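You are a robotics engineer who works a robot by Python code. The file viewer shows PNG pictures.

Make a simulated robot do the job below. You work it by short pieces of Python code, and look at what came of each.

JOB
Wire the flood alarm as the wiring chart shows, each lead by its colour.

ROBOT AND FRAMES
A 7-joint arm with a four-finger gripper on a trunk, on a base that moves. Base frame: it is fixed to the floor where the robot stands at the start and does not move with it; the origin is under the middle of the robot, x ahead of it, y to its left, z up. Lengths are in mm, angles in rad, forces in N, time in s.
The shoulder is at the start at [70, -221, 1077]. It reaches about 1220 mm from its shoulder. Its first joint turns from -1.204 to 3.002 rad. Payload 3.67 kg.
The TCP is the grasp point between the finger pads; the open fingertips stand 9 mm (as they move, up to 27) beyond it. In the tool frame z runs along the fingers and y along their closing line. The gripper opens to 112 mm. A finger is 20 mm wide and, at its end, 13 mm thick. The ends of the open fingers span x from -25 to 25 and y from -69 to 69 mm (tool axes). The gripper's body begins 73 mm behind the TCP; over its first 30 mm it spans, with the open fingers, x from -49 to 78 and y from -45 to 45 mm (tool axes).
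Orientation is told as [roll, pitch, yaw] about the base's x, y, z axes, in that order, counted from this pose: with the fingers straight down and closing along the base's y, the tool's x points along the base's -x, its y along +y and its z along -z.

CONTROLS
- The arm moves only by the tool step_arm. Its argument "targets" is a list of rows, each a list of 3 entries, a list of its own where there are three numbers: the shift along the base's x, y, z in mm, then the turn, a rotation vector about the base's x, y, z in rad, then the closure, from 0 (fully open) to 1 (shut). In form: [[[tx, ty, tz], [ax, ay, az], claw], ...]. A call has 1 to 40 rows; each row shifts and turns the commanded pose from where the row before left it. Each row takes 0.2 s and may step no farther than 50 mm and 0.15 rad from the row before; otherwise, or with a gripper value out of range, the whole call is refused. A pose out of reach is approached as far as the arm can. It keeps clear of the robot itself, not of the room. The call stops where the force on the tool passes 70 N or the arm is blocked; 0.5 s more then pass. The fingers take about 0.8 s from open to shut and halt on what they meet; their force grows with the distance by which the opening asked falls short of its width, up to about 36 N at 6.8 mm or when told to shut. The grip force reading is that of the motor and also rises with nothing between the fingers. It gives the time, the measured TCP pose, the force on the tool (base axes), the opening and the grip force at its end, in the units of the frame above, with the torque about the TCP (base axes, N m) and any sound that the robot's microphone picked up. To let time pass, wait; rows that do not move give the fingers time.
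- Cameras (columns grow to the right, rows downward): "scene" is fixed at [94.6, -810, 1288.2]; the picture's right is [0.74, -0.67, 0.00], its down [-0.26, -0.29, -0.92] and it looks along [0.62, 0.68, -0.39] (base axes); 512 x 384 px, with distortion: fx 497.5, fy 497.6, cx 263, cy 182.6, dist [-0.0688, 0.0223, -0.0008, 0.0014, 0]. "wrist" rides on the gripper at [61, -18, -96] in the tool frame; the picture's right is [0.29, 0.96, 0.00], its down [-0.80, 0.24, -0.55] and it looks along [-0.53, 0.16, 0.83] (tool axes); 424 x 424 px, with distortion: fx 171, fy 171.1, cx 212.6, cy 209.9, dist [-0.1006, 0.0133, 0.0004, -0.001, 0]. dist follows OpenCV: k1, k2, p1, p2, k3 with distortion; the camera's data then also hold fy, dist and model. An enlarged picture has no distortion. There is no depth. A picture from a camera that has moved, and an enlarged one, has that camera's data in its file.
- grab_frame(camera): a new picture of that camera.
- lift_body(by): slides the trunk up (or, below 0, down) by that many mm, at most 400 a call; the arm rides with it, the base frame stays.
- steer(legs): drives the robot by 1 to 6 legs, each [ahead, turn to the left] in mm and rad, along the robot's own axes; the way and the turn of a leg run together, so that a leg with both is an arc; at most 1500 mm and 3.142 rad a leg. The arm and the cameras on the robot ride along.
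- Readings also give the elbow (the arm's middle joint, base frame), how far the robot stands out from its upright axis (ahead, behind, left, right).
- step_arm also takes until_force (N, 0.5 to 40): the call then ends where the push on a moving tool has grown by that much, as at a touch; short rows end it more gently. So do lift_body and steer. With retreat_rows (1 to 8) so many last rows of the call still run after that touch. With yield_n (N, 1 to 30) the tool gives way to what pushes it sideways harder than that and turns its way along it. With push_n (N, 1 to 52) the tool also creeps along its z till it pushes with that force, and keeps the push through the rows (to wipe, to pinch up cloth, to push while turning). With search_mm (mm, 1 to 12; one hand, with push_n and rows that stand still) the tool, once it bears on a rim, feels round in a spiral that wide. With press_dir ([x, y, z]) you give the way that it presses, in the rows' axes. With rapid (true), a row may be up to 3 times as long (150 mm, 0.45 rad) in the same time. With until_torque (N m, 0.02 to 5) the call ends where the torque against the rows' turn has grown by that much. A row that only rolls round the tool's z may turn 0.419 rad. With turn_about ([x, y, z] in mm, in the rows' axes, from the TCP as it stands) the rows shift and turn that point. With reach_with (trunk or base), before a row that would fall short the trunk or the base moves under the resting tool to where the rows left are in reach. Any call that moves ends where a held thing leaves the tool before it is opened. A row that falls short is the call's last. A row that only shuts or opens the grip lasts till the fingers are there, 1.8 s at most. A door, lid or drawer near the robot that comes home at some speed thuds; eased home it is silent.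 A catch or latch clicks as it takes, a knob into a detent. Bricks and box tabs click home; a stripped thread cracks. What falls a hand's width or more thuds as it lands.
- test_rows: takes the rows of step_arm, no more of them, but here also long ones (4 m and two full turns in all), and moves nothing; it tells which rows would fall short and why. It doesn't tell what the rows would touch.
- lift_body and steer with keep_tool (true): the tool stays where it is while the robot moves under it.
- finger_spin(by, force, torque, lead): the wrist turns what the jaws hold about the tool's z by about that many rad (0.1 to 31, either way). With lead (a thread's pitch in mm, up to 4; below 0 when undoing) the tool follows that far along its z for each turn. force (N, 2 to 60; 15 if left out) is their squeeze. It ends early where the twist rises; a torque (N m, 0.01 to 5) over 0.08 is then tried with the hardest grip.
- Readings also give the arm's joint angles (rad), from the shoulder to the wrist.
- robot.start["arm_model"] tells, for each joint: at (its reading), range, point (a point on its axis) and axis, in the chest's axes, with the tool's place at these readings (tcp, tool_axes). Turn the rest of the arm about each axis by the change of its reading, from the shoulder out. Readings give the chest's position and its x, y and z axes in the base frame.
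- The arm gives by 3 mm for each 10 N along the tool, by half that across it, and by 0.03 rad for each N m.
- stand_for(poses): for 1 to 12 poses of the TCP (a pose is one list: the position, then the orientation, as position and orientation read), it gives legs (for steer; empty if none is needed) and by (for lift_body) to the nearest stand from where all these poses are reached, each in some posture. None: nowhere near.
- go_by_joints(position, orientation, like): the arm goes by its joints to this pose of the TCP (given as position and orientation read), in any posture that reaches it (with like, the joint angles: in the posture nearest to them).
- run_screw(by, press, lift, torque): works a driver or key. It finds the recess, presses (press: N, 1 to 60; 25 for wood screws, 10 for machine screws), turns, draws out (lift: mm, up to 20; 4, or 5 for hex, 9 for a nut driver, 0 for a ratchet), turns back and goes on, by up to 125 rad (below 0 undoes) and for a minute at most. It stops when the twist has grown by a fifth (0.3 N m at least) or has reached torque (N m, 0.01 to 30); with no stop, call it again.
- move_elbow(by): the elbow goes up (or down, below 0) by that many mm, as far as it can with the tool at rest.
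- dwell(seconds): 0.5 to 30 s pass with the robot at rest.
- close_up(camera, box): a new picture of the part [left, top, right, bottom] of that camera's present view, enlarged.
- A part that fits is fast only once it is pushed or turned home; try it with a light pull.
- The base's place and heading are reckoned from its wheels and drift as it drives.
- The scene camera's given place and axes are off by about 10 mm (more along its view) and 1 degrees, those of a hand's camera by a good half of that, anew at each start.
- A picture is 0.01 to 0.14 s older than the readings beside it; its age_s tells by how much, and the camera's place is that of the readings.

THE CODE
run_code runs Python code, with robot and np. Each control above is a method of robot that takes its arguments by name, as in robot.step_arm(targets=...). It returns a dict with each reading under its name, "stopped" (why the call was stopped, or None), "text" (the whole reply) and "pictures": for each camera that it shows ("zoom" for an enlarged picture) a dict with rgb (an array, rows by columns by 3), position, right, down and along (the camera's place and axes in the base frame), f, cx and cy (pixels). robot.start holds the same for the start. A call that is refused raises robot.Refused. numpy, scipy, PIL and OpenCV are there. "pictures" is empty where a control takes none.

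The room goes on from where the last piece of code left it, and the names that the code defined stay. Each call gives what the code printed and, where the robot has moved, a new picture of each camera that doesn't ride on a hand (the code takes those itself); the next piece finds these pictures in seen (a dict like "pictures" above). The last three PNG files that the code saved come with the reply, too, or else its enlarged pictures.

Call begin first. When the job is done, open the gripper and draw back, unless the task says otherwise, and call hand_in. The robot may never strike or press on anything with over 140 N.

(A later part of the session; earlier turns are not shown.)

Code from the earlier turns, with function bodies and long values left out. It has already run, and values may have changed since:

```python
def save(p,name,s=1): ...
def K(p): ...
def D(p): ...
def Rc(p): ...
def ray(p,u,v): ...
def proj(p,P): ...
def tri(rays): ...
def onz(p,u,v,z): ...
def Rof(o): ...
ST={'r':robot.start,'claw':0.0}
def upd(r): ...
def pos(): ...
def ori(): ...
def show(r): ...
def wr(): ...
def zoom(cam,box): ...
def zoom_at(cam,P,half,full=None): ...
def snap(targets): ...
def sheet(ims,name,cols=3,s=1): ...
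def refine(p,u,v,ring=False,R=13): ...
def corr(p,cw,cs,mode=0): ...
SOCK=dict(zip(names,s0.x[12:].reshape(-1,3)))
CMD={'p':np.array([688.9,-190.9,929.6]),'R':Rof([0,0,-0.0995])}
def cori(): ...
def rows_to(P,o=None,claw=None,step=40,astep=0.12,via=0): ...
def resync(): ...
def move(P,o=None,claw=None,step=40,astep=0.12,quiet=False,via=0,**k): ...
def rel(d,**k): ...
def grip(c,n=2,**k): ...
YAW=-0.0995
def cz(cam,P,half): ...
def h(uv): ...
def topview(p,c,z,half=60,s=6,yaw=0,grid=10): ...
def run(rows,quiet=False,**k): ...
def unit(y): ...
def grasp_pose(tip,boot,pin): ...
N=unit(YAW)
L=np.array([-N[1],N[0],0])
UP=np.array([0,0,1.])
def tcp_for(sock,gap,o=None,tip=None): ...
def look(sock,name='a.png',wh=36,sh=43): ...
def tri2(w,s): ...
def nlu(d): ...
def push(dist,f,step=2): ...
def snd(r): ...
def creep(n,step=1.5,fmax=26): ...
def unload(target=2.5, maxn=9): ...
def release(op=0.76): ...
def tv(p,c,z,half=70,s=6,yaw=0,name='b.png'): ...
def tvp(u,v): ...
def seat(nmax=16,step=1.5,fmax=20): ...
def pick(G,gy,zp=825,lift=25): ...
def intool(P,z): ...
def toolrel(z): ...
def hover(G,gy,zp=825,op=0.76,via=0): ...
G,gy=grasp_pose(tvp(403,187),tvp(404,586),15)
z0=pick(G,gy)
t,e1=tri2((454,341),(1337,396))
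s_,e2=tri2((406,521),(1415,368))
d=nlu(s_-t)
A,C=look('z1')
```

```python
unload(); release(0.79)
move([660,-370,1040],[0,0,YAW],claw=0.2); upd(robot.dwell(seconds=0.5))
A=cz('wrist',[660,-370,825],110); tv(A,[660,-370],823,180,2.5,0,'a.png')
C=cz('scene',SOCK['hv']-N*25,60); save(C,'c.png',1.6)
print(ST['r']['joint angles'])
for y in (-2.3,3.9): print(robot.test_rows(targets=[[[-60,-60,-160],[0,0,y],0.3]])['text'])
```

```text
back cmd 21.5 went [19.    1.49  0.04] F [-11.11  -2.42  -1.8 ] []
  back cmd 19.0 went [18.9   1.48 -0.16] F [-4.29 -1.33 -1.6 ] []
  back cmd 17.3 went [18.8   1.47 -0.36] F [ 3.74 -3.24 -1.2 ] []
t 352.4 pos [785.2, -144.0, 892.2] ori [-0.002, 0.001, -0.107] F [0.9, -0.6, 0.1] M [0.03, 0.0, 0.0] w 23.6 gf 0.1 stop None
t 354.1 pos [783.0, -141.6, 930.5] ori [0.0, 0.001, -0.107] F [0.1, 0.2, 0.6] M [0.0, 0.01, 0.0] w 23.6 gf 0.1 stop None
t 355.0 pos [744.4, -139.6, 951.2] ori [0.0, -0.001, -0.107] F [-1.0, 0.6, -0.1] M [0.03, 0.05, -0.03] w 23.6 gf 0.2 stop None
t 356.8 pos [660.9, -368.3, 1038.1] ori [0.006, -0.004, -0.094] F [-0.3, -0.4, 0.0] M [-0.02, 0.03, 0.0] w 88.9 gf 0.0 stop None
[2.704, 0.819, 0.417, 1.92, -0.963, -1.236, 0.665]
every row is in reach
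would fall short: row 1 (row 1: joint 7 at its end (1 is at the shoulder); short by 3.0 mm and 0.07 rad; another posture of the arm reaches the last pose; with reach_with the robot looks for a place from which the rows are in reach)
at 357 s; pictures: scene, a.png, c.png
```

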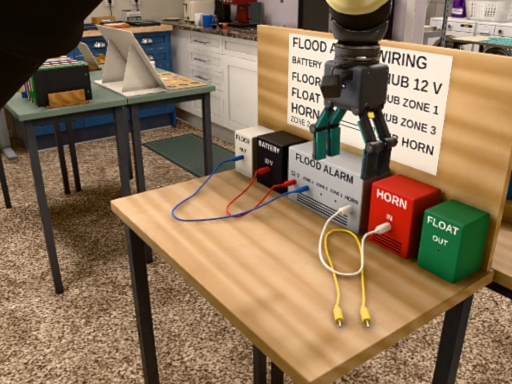

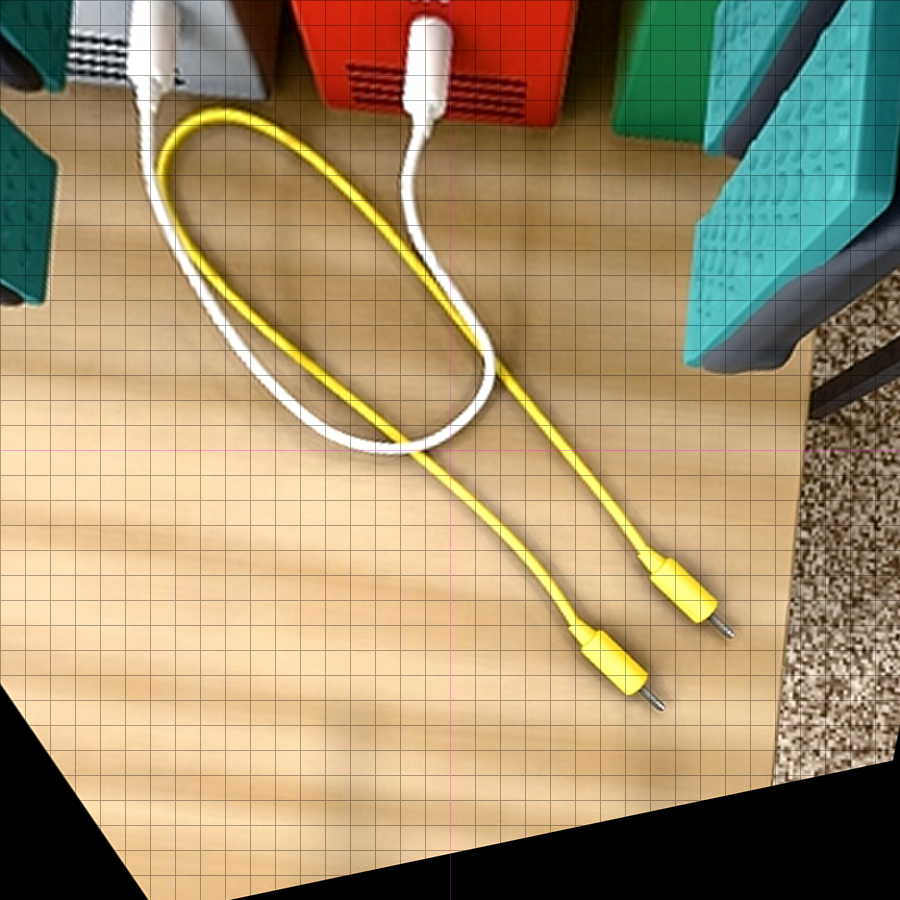

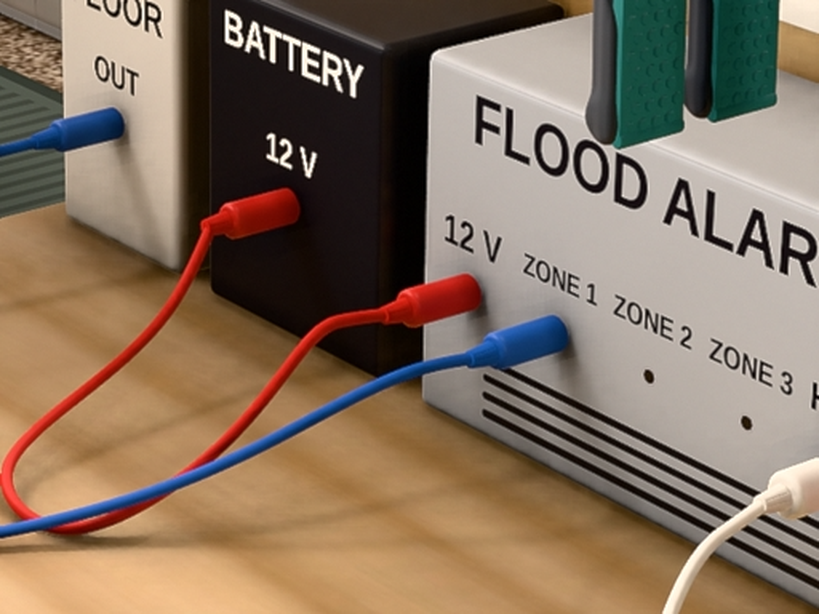

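```python
Y1=(tvp(664,709),tvp(574,626)); Y2=(tvp(733,637),tvp(643,553))
G,gy=grasp_pose(*Y2,14); print(G,gy)
move([G[0],G[1],930],[0,0,gy],claw=0.76,via=-1)
A=hover(G,gy,825,op=0.76); print(ST['r']['joint angles'])
```

```text
[ 615.22 -451.03    0.  ] -2.3217253891928356
t 361.5 pos [614.8, -452.5, 930.7] ori [0.0, -0.001, -2.325] F [0.5, -0.5, -1.1] M [0.01, 0.0, 0.01] w 26.9 gf 0.1 stop None
t 363.1 pos [614.0, -450.3, 873.7] ori [0.0, -0.003, -2.323] F [-0.4, 0.3, 1.1] M [-0.01, -0.02, 0.02] w 26.9 gf 0.1 stop None
[2.676, 0.55, -0.124, 2.028, -0.723, -0.663, 2.545]
at 364 s; pictures: scene, b.png
```

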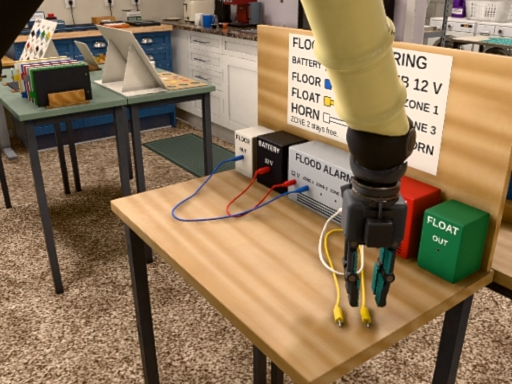

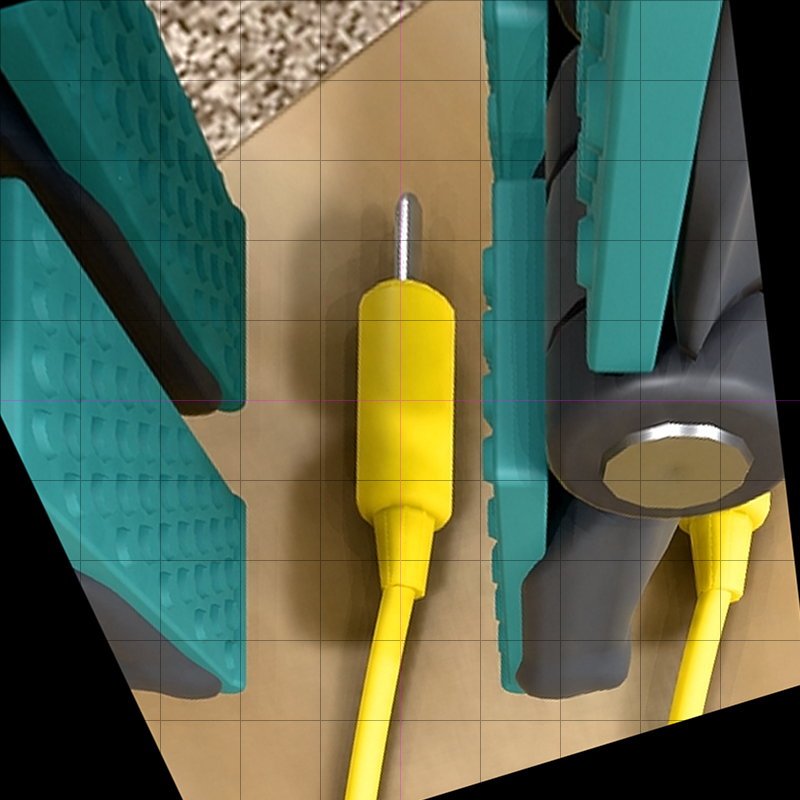

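```python
G,gy=grasp_pose(tvp(408,193),tvp(403,592),15.5); print(G,gy)
z0=pick(G,gy)
if z0 and 10<ST['r']['grip_width']<14:
    TIP=np.array([-45.3,0,z0-824.0])
    move([640,-475,895],[0,0,-1.4],step=15,astep=0.08,quiet=True)
    move([680,-475,897],[0,0,-0.4],step=15,astep=0.08,quiet=True)
    move(tcp_for('flt',18),[0,0,YAW],step=15,astep=0.08); upd(robot.dwell(seconds=0.5))
    A,C=look('flt','b.png')
```

```text
[ 614.28 -450.8     0.  ] -2.3342560616264416
t 366.7 pos [613.2, -452.1, 847.1] ori [-0.003, -0.001, -2.332] F [-0.6, 0.6, 1.7] M [0.0, -0.02, 0.0] w 23.6 gf 0.1 stop stopped in row 8: the force on the tool changed by as much as was asked; the commanded pose now lies on the row's line, as far along as the tool got
touch z 847.1
t 369.1 pos [612.8, -452.4, 847.6] ori [-0.005, -0.001, -2.332] F [0.2, 0.0, -0.8] M [0.0, -0.02, 0.0] w 12.0 gf 35.7 stop None
t 370.2 pos [612.4, -452.4, 873.0] ori [-0.003, -0.001, -2.332] F [0.3, -0.7, 0.6] M [0.02, -0.02, 0.01] w 12.0 gf 35.9 stop None
t 377.9 pos [723.4, -463.4, 891.6] ori [-0.001, 0.0, -0.102] F [-0.4, -0.1, 0.0] M [0.02, 0.01, 0.0] w 12.0 gf 35.3 stop None
pred sock [386.87 517.26] [1404.51  353.6 ] tip [449.38 365.74] [1324.81  389.03]
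at 378 s; pictures: scene, a.png, b.png
```

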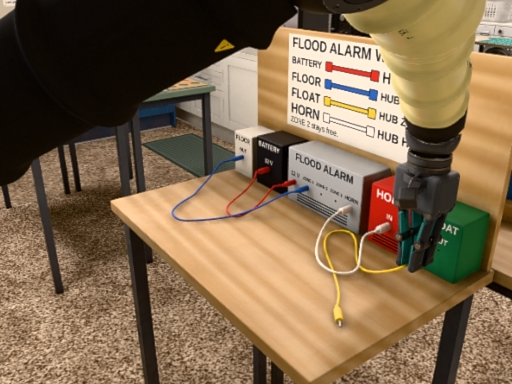

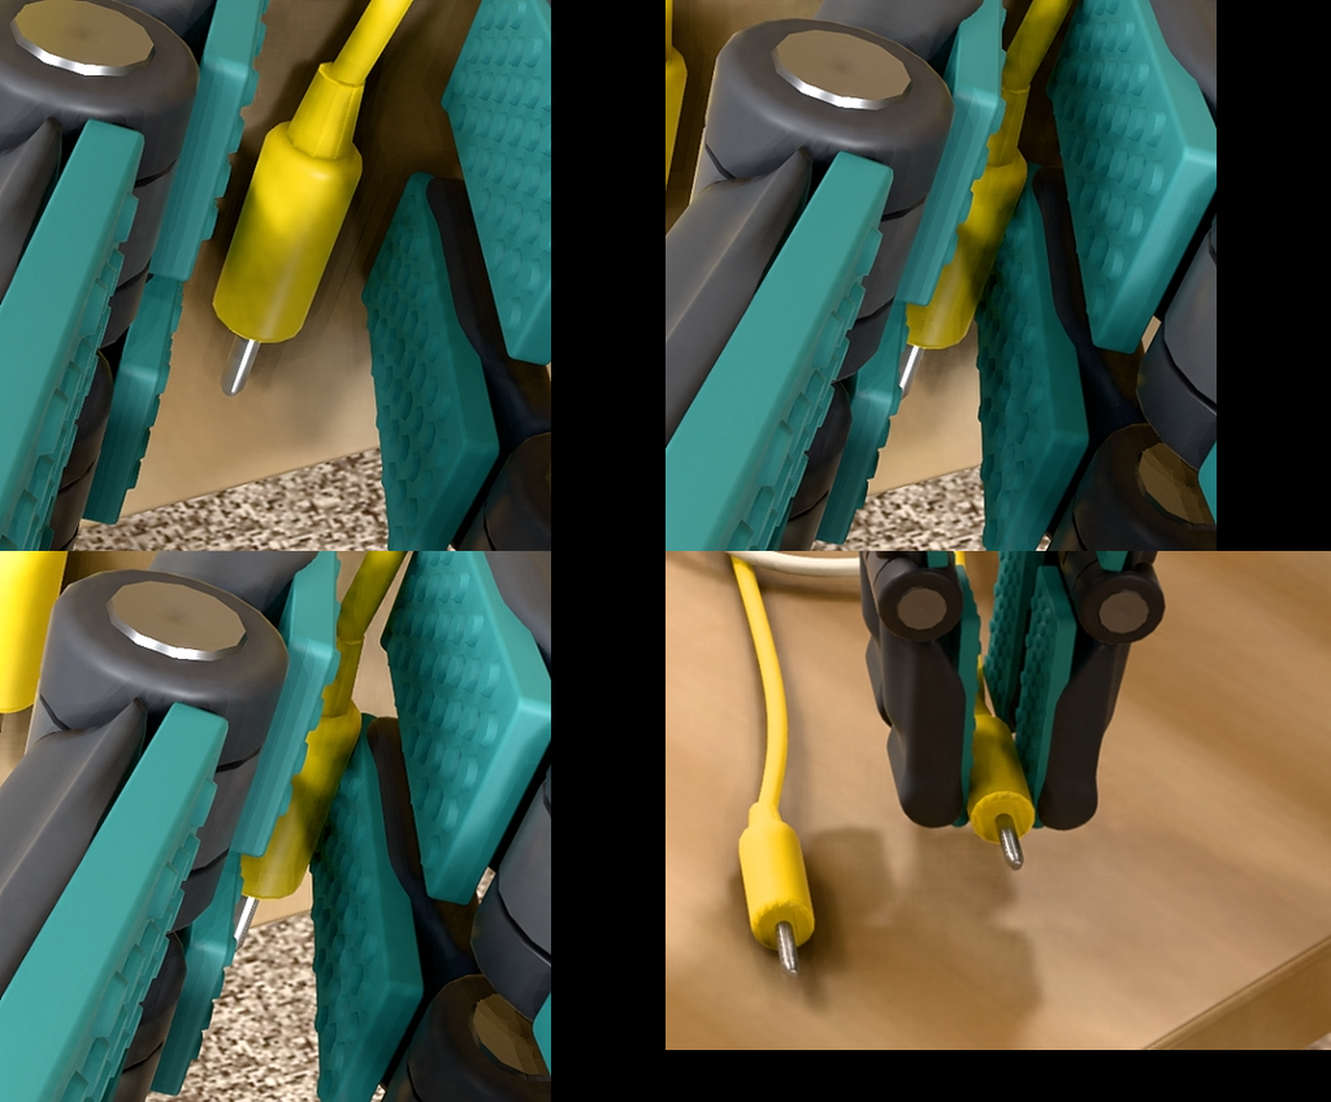

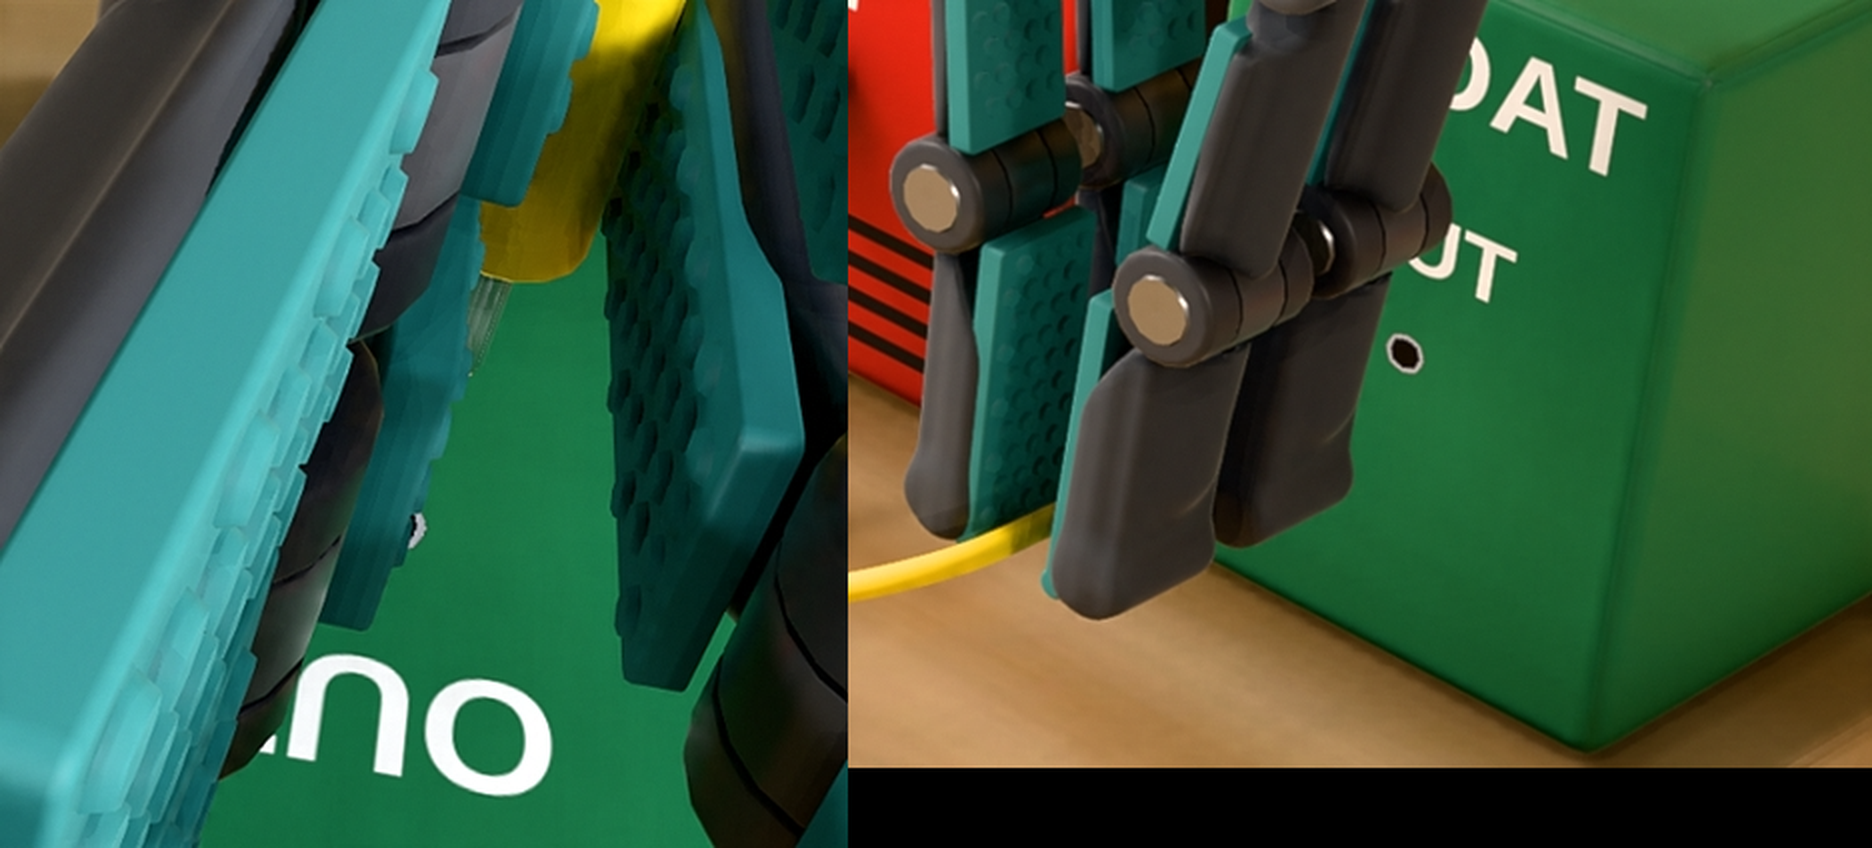

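```python
s_,e2=tri2((395,523),(1405,354)); 
camz=A['position'][2]; o,dv=ray(A,*h((465,369))); At=toolrel(A); t0=onz(At,*h((465,369)),CMD['p'][2]-24.3); print(intool(t0,A))
t=t0+(A['position']-At['position']); d=nlu(s_-t); print(d,e2,nlu(s_-SOCK['flt']),CMD['p'],z0, A['position']-At['position'])
rel(L*(np.clip(d[1],-3,2)-0.3)+UP*np.clip(d[2],-1.5,1.5)*0.6+N*(d[0]-4.5),step=8); upd(robot.dwell(seconds=0.5))
A,C=look('flt')
```

```text
[-45.18   0.28  24.3 ]
[19.36 -0.53 -1.4 ] [0.02, 0.02] [ 1.68  0.95 -1.09] [ 722.37 -465.05  891.16] 847.6476 [0.12 0.48 0.77]
t 379.1 pos [737.4, -468.6, 889.4] ori [0.001, 0.002, -0.102] F [0.7, 0.4, -0.3] M [-0.01, -0.02, 0.01] w 12.0 gf 35.7 stop None
pred sock [393.51 542.04] [1404.51  353.6 ] tip [396.5  506.92] [1395.4  366.6]
at 380 s; pictures: scene, a.png
```

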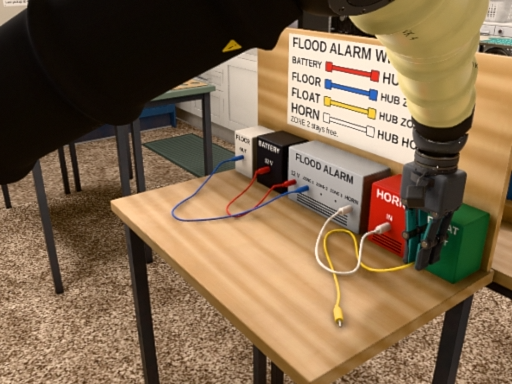

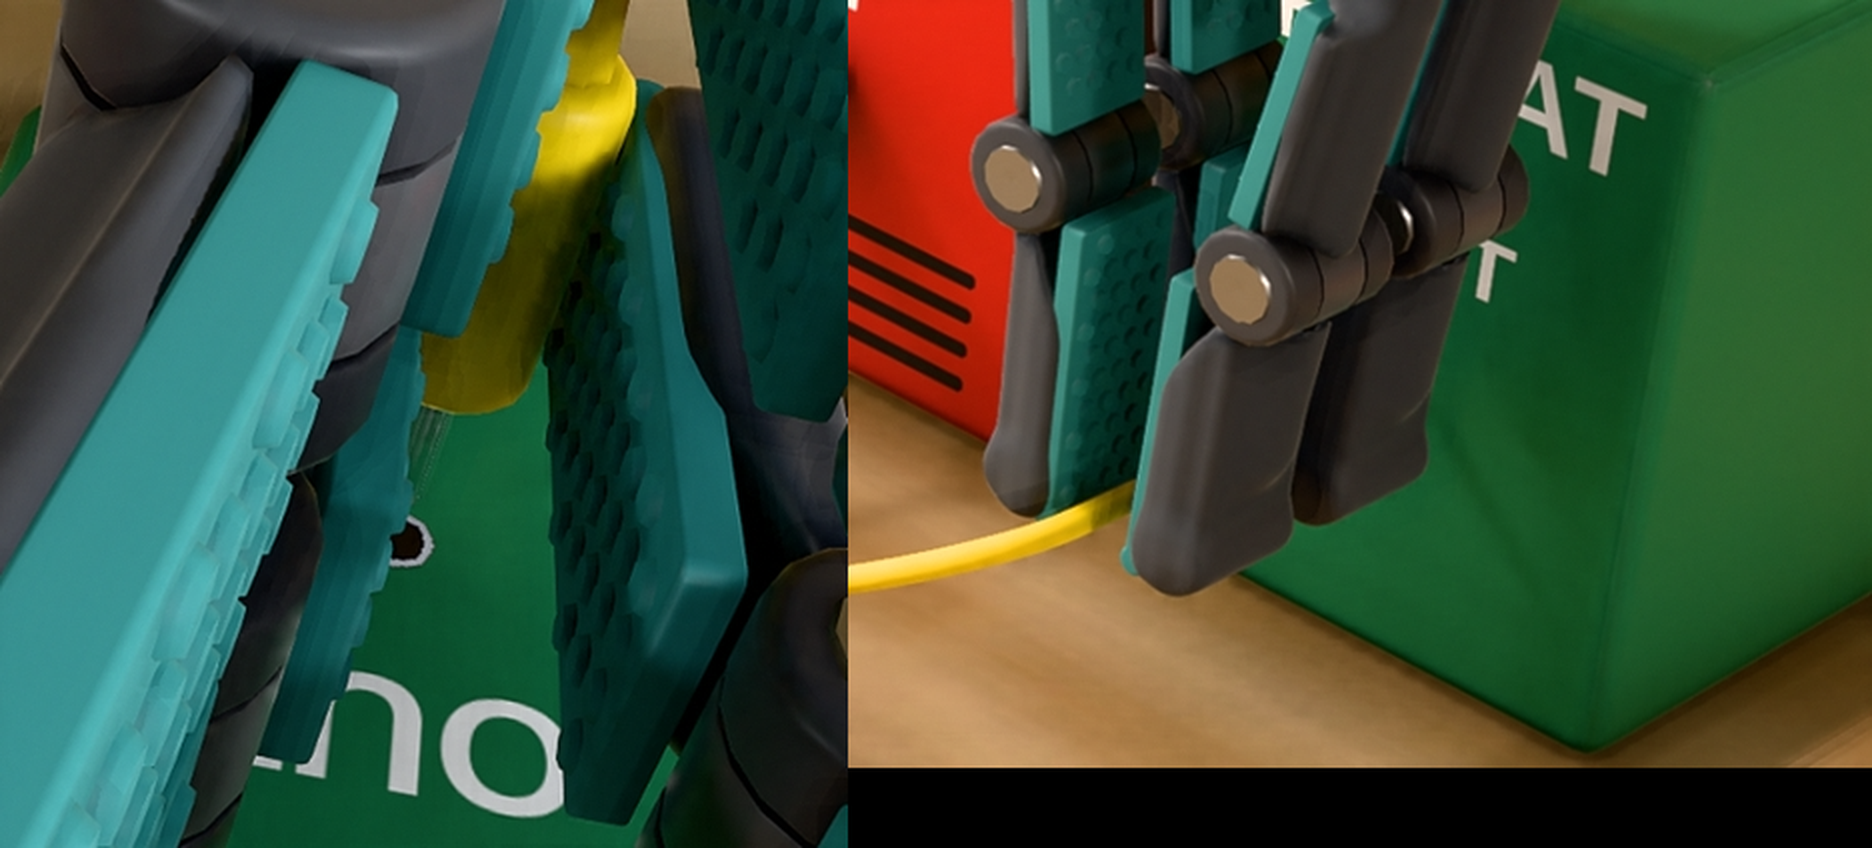

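```python
move(CMD['p']*[1,1,0]+UP*891.3+L*0.3)
P0=CMD['p'].copy()
heard=seat(7,fmax=7)
A,C=look('flt')
```

```text
t 380.0 pos [738.7, -467.1, 890.1] ori [0.001, 0.0, -0.102] F [-0.7, -0.1, -1.4] M [0.01, 0.05, 0.03] w 11.5 gf 36.0 stop None
0 cmd 1.5 went [2.16 1.05 1.06] F [-0.69 -0.17 -0.3 ] M [-0.01, 0.0, 0.01] w 11.5 None []
1 cmd 3.0 went [ 4.59 -0.22  1.76] F [-0.13  1.29  0.1 ] M [-0.01, -0.01, -0.01] w 11.5 None []
2 cmd 4.5 went [ 4.99 -0.18  1.86] F [-2.29 -0.23 -0.9 ] M [0.01, 0.07, -0.04] w 11.5 None []
3 cmd 6.0 went [ 6.02 -0.38  0.56] F [-1.02 -1.91 -3.4 ] M [0.04, 0.16, -0.09] w 11.5 None []
4 cmd 7.5 went [6.02 0.63 0.46] F [-2.3  -1.13 -1.2 ] M [-0.01, 0.13, -0.08] w 11.5 None []
5 cmd 9.0 went [8.34 0.46 0.86] F [-3.46 -1.55 -1.5 ] M [-0.04, 0.12, -0.08] w 11.5 None []
6 cmd 10.5 went [10.51 -0.13  0.36] F [-2.92 -2.   -0.7 ] M [-0.02, 0.1, -0.1] w 11.5 None []
pred sock [385.29 538.92] [1404.51  353.6 ] tip [356.3  619.02] [1439.86  336.2 ]
at 386 s; pictures: scene, a.png
```

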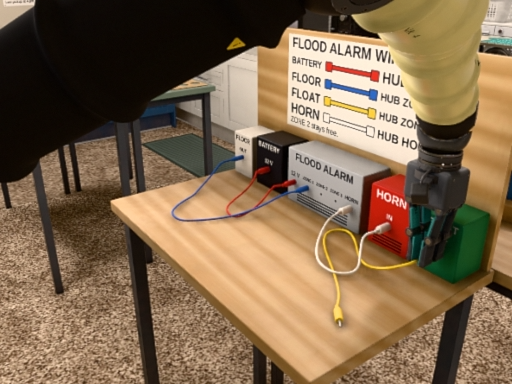

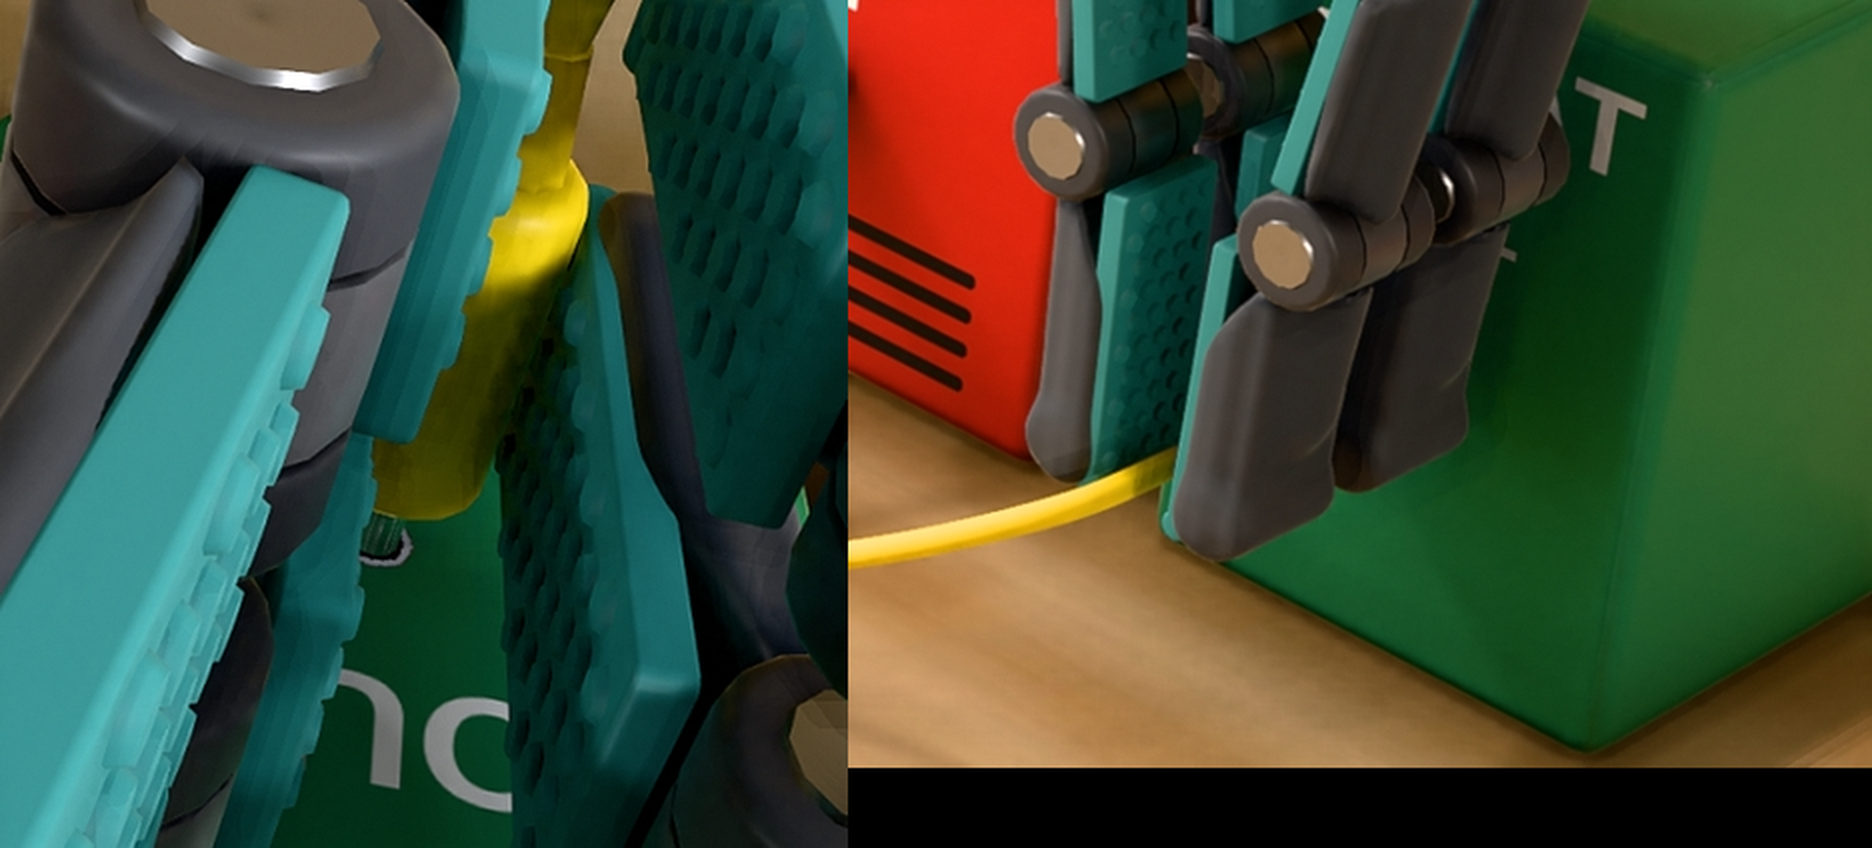

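```python
heard=seat(14,fmax=15)
if heard:
    unload(); release(0.78)
    C=cz('scene',SOCK['flt']-N*25,43); save(C,'a.png',1.6)
    G,gy=grasp_pose(*Y1,14); print(G,gy)
    move([G[0],G[1],950],[0,0,gy],claw=0.76,via=-1)
    A=hover(G,gy,825,op=0.76); print(ST['r']['joint angles'])
else: A,C=look('flt')
```

```text
0 cmd 12.0 went [12.15 -1.37  1.36] F [-5.74 -2.88 -0.8 ] M [-0.07, 0.13, -0.08] w 11.5 None []
1 cmd 13.5 went [11.18  0.24  0.76] F [-7.82 -3.19 -0.6 ] M [-0.05, 0.18, -0.05] w 11.5 None []
2 cmd 15.0 went [13.26  1.55  1.06] F [-9.85 -2.99 -1.4 ] M [0.0, 0.25, -0.1] w 11.5 None []
3 cmd 16.5 went [14.18  0.44  0.76] F [-7.66 -2.77 -1.2 ] M [-0.03, 0.27, -0.13] w 11.5 None []
4 cmd 18.0 went [14.55 -0.33  0.96] F [-8.   -2.41 -0.9 ] M [-0.04, 0.21, -0.16] w 11.5 None ['heard: snap']
5 cmd 19.5 went [16.18  0.54 -0.14] F [-8.8 -4.5 -0.5] M [-0.11, 0.23, -0.18] w 11.5 None []
6 cmd 21.0 went [16.84 -0.1   1.86] F [-15.19  -3.83   1.  ] M [-0.04, 0.31, -0.09] w 11.5 None []
7 cmd 22.5 went [16.95 -0.19  1.86] F [-17.92  -2.69  -0.6 ] M [-0.03, 0.35, -0.06] w 11.5 None []
  back cmd 20.0 went [16.84 -0.1   1.76] F [-11.09  -3.72  -1.2 ] []
  back cmd 17.5 went [16.75 -0.21  1.56] F [-4.6  -2.27 -1.9 ] []
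  back cmd 15.8 went [16.55 -0.23  1.36] F [ 2.23 -2.19 -0.1 ] []
  back cmd 15.3 went [16.55 -0.23  1.36] F [ 2.8  -0.83 -2.  ] []
t 398.9 pos [754.2, -469.9, 892.0] ori [0.002, 0.002, -0.104] F [0.0, 0.8, 1.2] M [0.01, -0.01, -0.01] w 24.4 gf 0.0 stop None
t 400.6 pos [750.1, -466.6, 929.0] ori [0.0, 0.002, -0.098] F [-0.3, 0.3, 0.5] M [-0.01, -0.03, -0.01] w 24.4 gf 0.0 stop None
t 401.4 pos [708.9, -462.2, 949.8] ori [0.0, 0.0, -0.098] F [-0.3, -0.3, -0.6] M [0.0, -0.05, -0.01] w 24.4 gf 0.0 stop None
[ 586.23 -423.25    0.  ] -2.3157541225847758
t 405.6 pos [588.0, -421.7, 951.5] ori [0.001, 0.003, -2.319] F [-0.2, 0.2, -1.1] M [0.03, 0.02, 0.01] w 26.3 gf 0.0 stop None
t 407.7 pos [587.7, -424.0, 876.4] ori [-0.001, 0.002, -2.316] F [0.7, 0.0, 0.0] M [0.02, 0.01, 0.02] w 26.3 gf 0.0 stop None
[2.707, 0.492, -0.145, 2.117, -0.696, -0.6, 2.559]
at 408 s; pictures: scene, a.png, b.png
```

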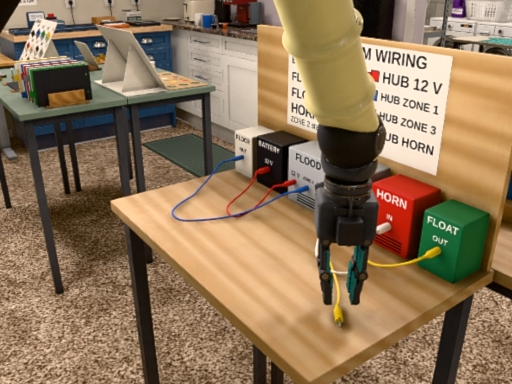

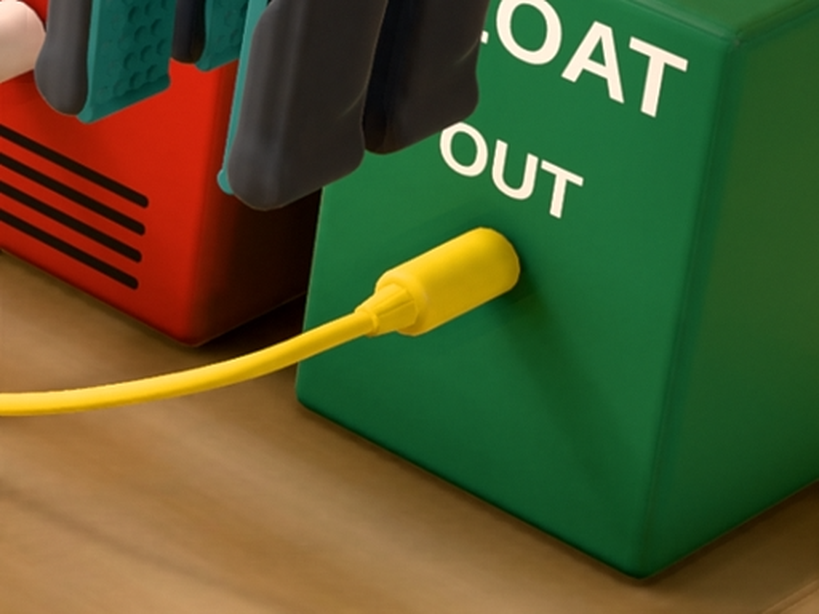

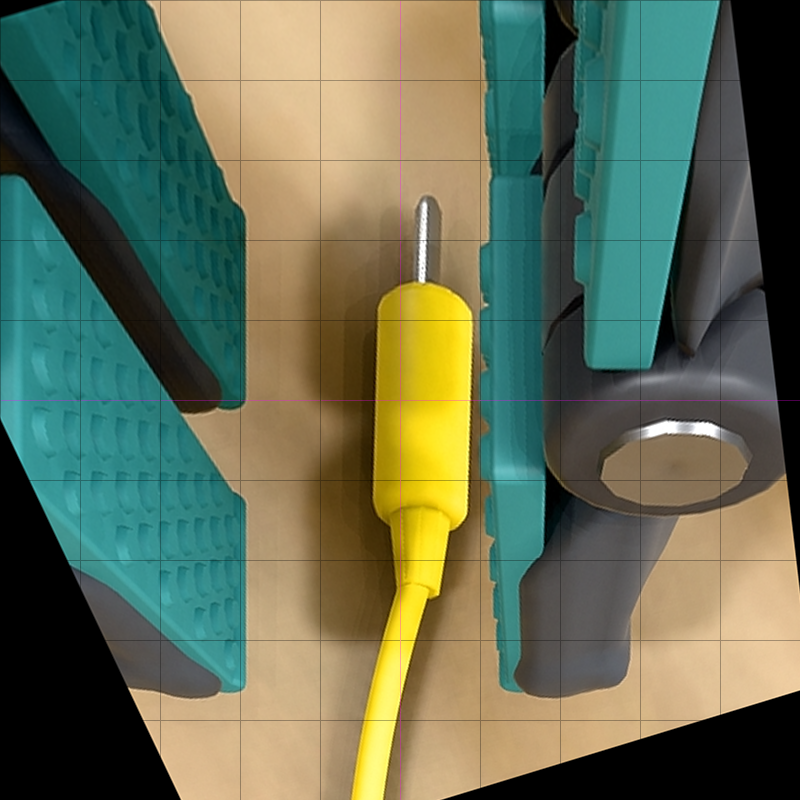

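```python
G,gy=grasp_pose(tvp(428,196),tvp(419,592),15.5); print(G,gy)
rel([0,0,60],quiet=True)
d=G+UP*935-CMD['p']
print(robot.test_rows(targets=[[d.tolist(),[0,0,3.1],0.76],[[0,0,0],[0,0,2*np.pi-3.1+gy-cori()[2]],0.76],[[0,0,-88],[0,0,0],0.76]])['text'])
```

```text
[ 584.85 -421.82    0.  ] -2.338477483426417
would fall short: row 2, 3 (row 2: joint 7 at its end (1 is at the shoulder); short by 0.0 mm and 0.209 rad; another posture of the arm reaches the last pose; with reach_with the robot looks for a place from which the rows are in reach)
at 409 s; pictures: scene
```

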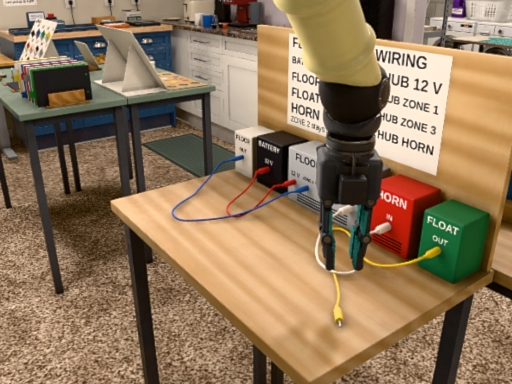

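```python
move([G[0],G[1],875],[0,0,gy],step=15,quiet=True)
z0=pick(G,gy,lift=18)
if z0 and 10<ST['r']['grip_width']<14:
    TIP=np.array([-45.3,0,z0-824.0])
    move([545,-370,866],step=12,quiet=True,until_force=3)
    S1=zoom('scene',[230,170,470,350])
    r=move([555,-260,868],step=12,until_force=3)
    S2=zoom('scene',[230,170,470,350])
    if not r['stopped']: r=move([590,-190,880],step=12,until_force=3)
    S3=zoom('scene',[230,170,470,350])
    sheet([S1,S2,S3],'b.png',3,1.2)
```

```text
t 413.3 pos [584.9, -423.9, 847.3] ori [0.001, 0.003, -2.333] F [0.5, 0.4, 0.7] M [-0.01, 0.01, 0.01] w 23.6 gf 0.2 stop stopped in row 8: the force on the tool changed by as much as was asked; the commanded pose now lies on the row's line, as far along as the tool got
touch z 847.3
t 415.5 pos [586.1, -422.3, 847.6] ori [-0.001, 0.003, -2.333] F [-0.6, 0.1, -0.4] M [0.04, 0.01, 0.0] w 12.0 gf 35.5 stop None
t 416.3 pos [584.9, -421.3, 866.5] ori [-0.001, 0.003, -2.333] F [-0.6, 0.3, 0.2] M [0.01, -0.02, -0.01] w 12.0 gf 35.5 stop None
t 425.0 pos [557.9, -258.9, 868.0] ori [-0.001, 0.003, -2.333] F [0.0, -0.7, -0.9] M [-0.03, 0.01, 0.01] w 12.0 gf 35.6 stop None
t 428.6 pos [588.4, -188.9, 880.9] ori [-0.001, 0.003, -2.333] F [0.5, 0.4, 0.4] M [-0.02, -0.01, 0.03] w 12.0 gf 35.9 stop None
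at 429 s; pictures: scene, a.png, b.png
```

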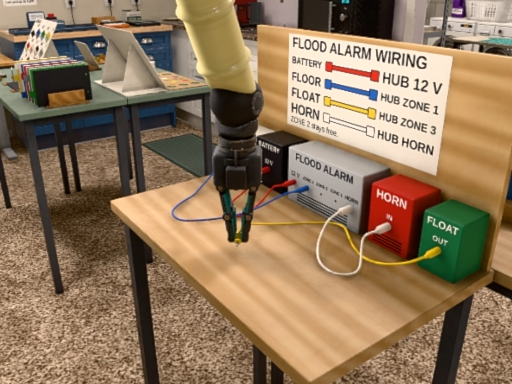

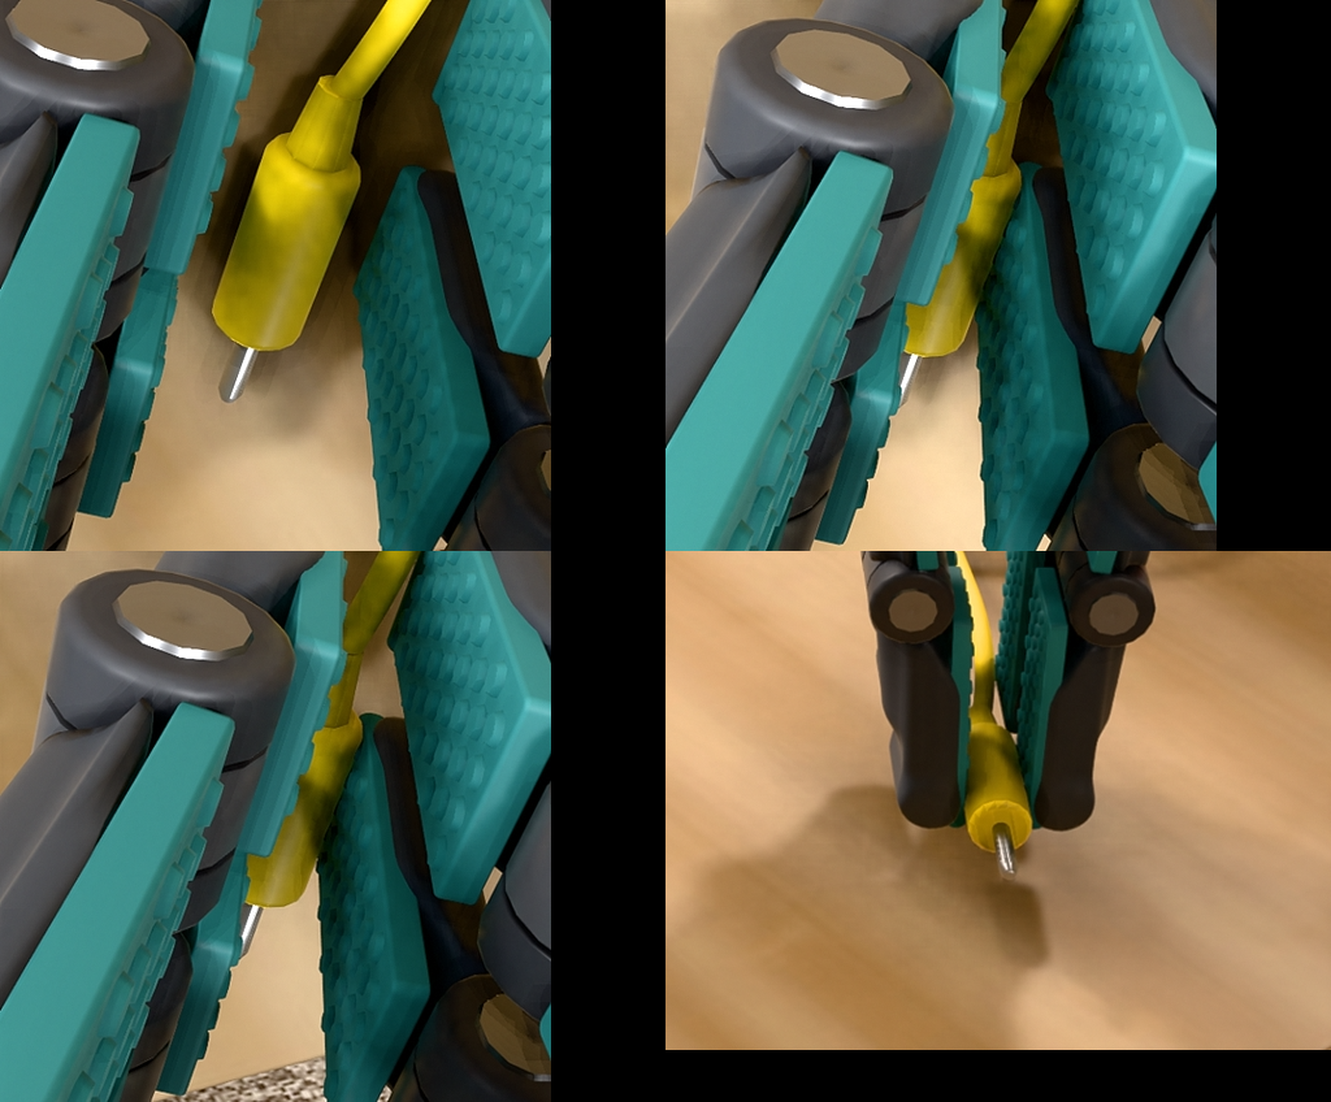

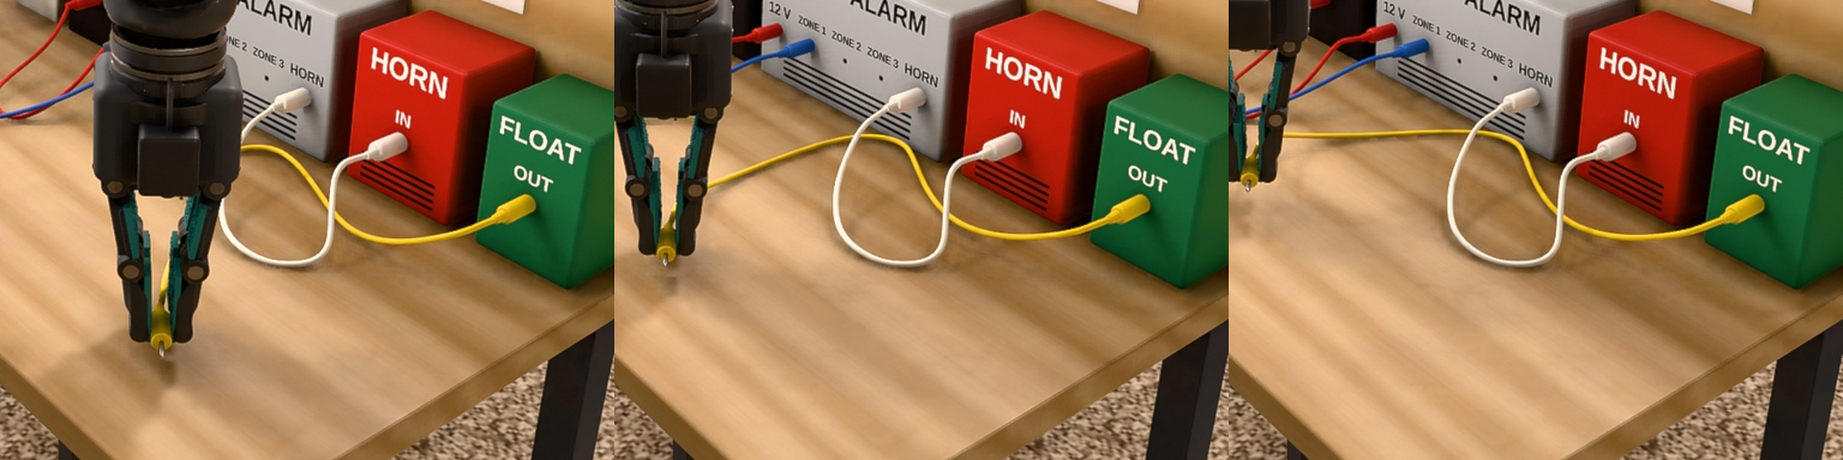

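```python
move([650,-190,940],step=15,quiet=True)
move([690,-190,985],[0,0,-1.7],step=15,astep=0.08,quiet=True)
S1=zoom('scene',[230,130,470,310])
move([690,-190,985],[0,0,YAW],step=15,astep=0.08)
S2=zoom('scene',[230,130,470,310])
move([700,-205,900],[0,0,YAW],step=12,astep=0.08); upd(robot.dwell(seconds=0.5))
S3=zoom('scene',[230,130,470,310])
sheet([S1,S2,S3],'b.png',3,1.2); save(wr(),'a.png',2)
```

```text
t 436.9 pos [691.5, -190.0, 984.4] ori [0.005, 0.001, -0.101] F [0.0, -0.3, 0.0] M [-0.01, 0.02, 0.0] w 12.0 gf 36.5 stop None
t 438.8 pos [700.7, -206.1, 899.3] ori [0.0, -0.004, -0.102] F [0.3, -0.1, -0.5] M [0.03, -0.01, -0.01] w 12.0 gf 36.2 stop None
at 439 s; pictures: scene, b.png, a.png
```

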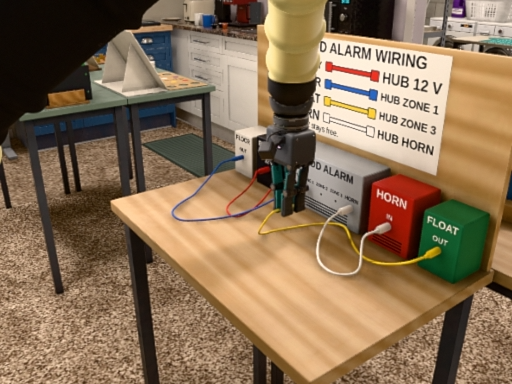

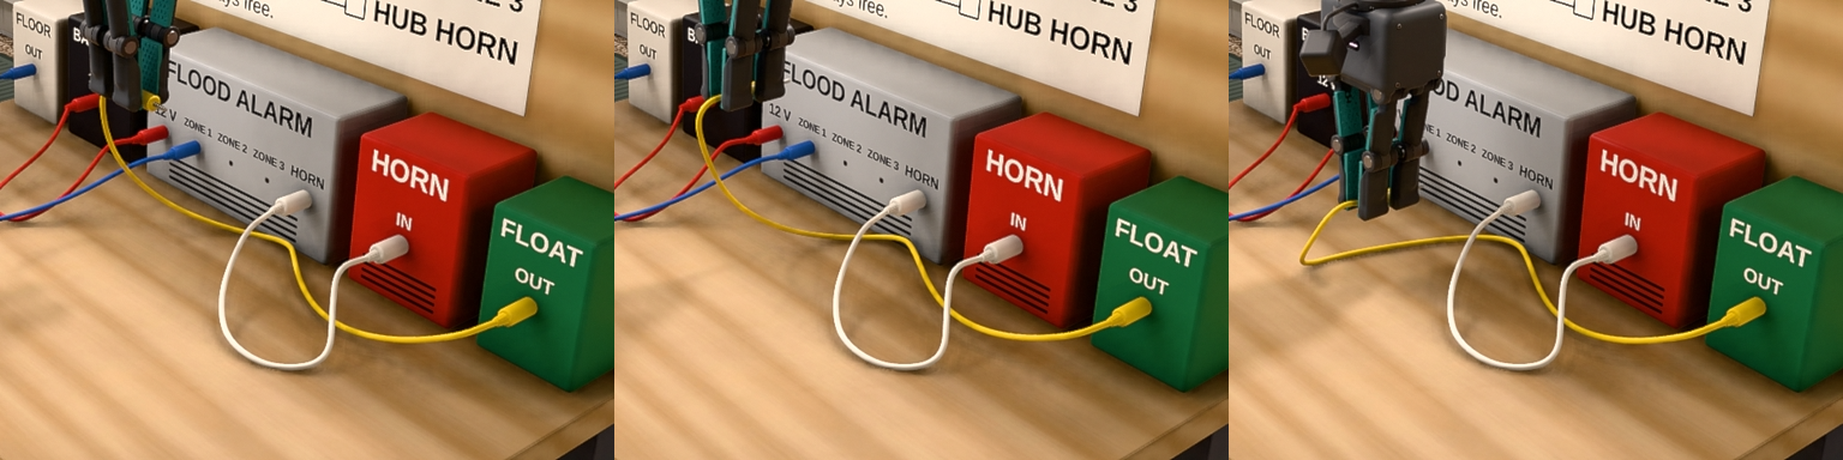

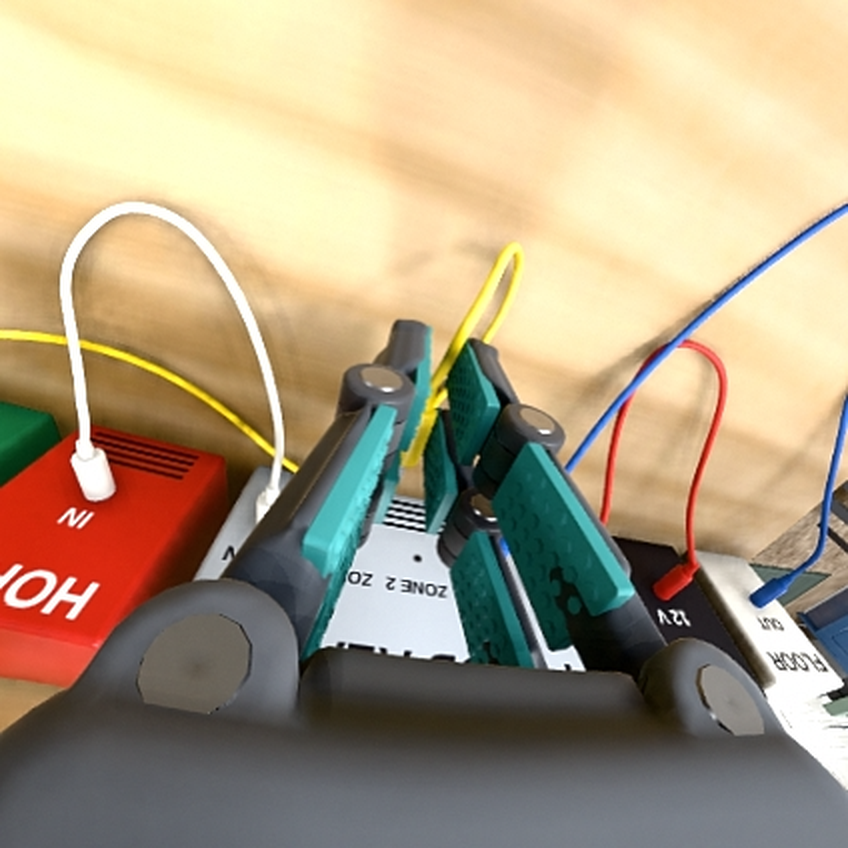

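```python
TIP=np.array([-46,0,z0-824.0])
move(tcp_for('z3',40),[0,0,YAW],step=12,quiet=True)
move(tcp_for('z3',18),step=8); upd(robot.dwell(seconds=0.5))
A,C=look('z3')
```

```text
t 441.3 pos [743.0, -224.1, 892.4] ori [-0.001, -0.006, -0.102] F [0.4, 0.1, 0.0] M [-0.03, -0.02, 0.01] w 12.0 gf 35.3 stop None
pred sock [393.55 514.2 ] [1410.25  366.05] tip [448.74 360.97] [1332.2   391.37]
at 442 s; pictures: scene, a.png
```

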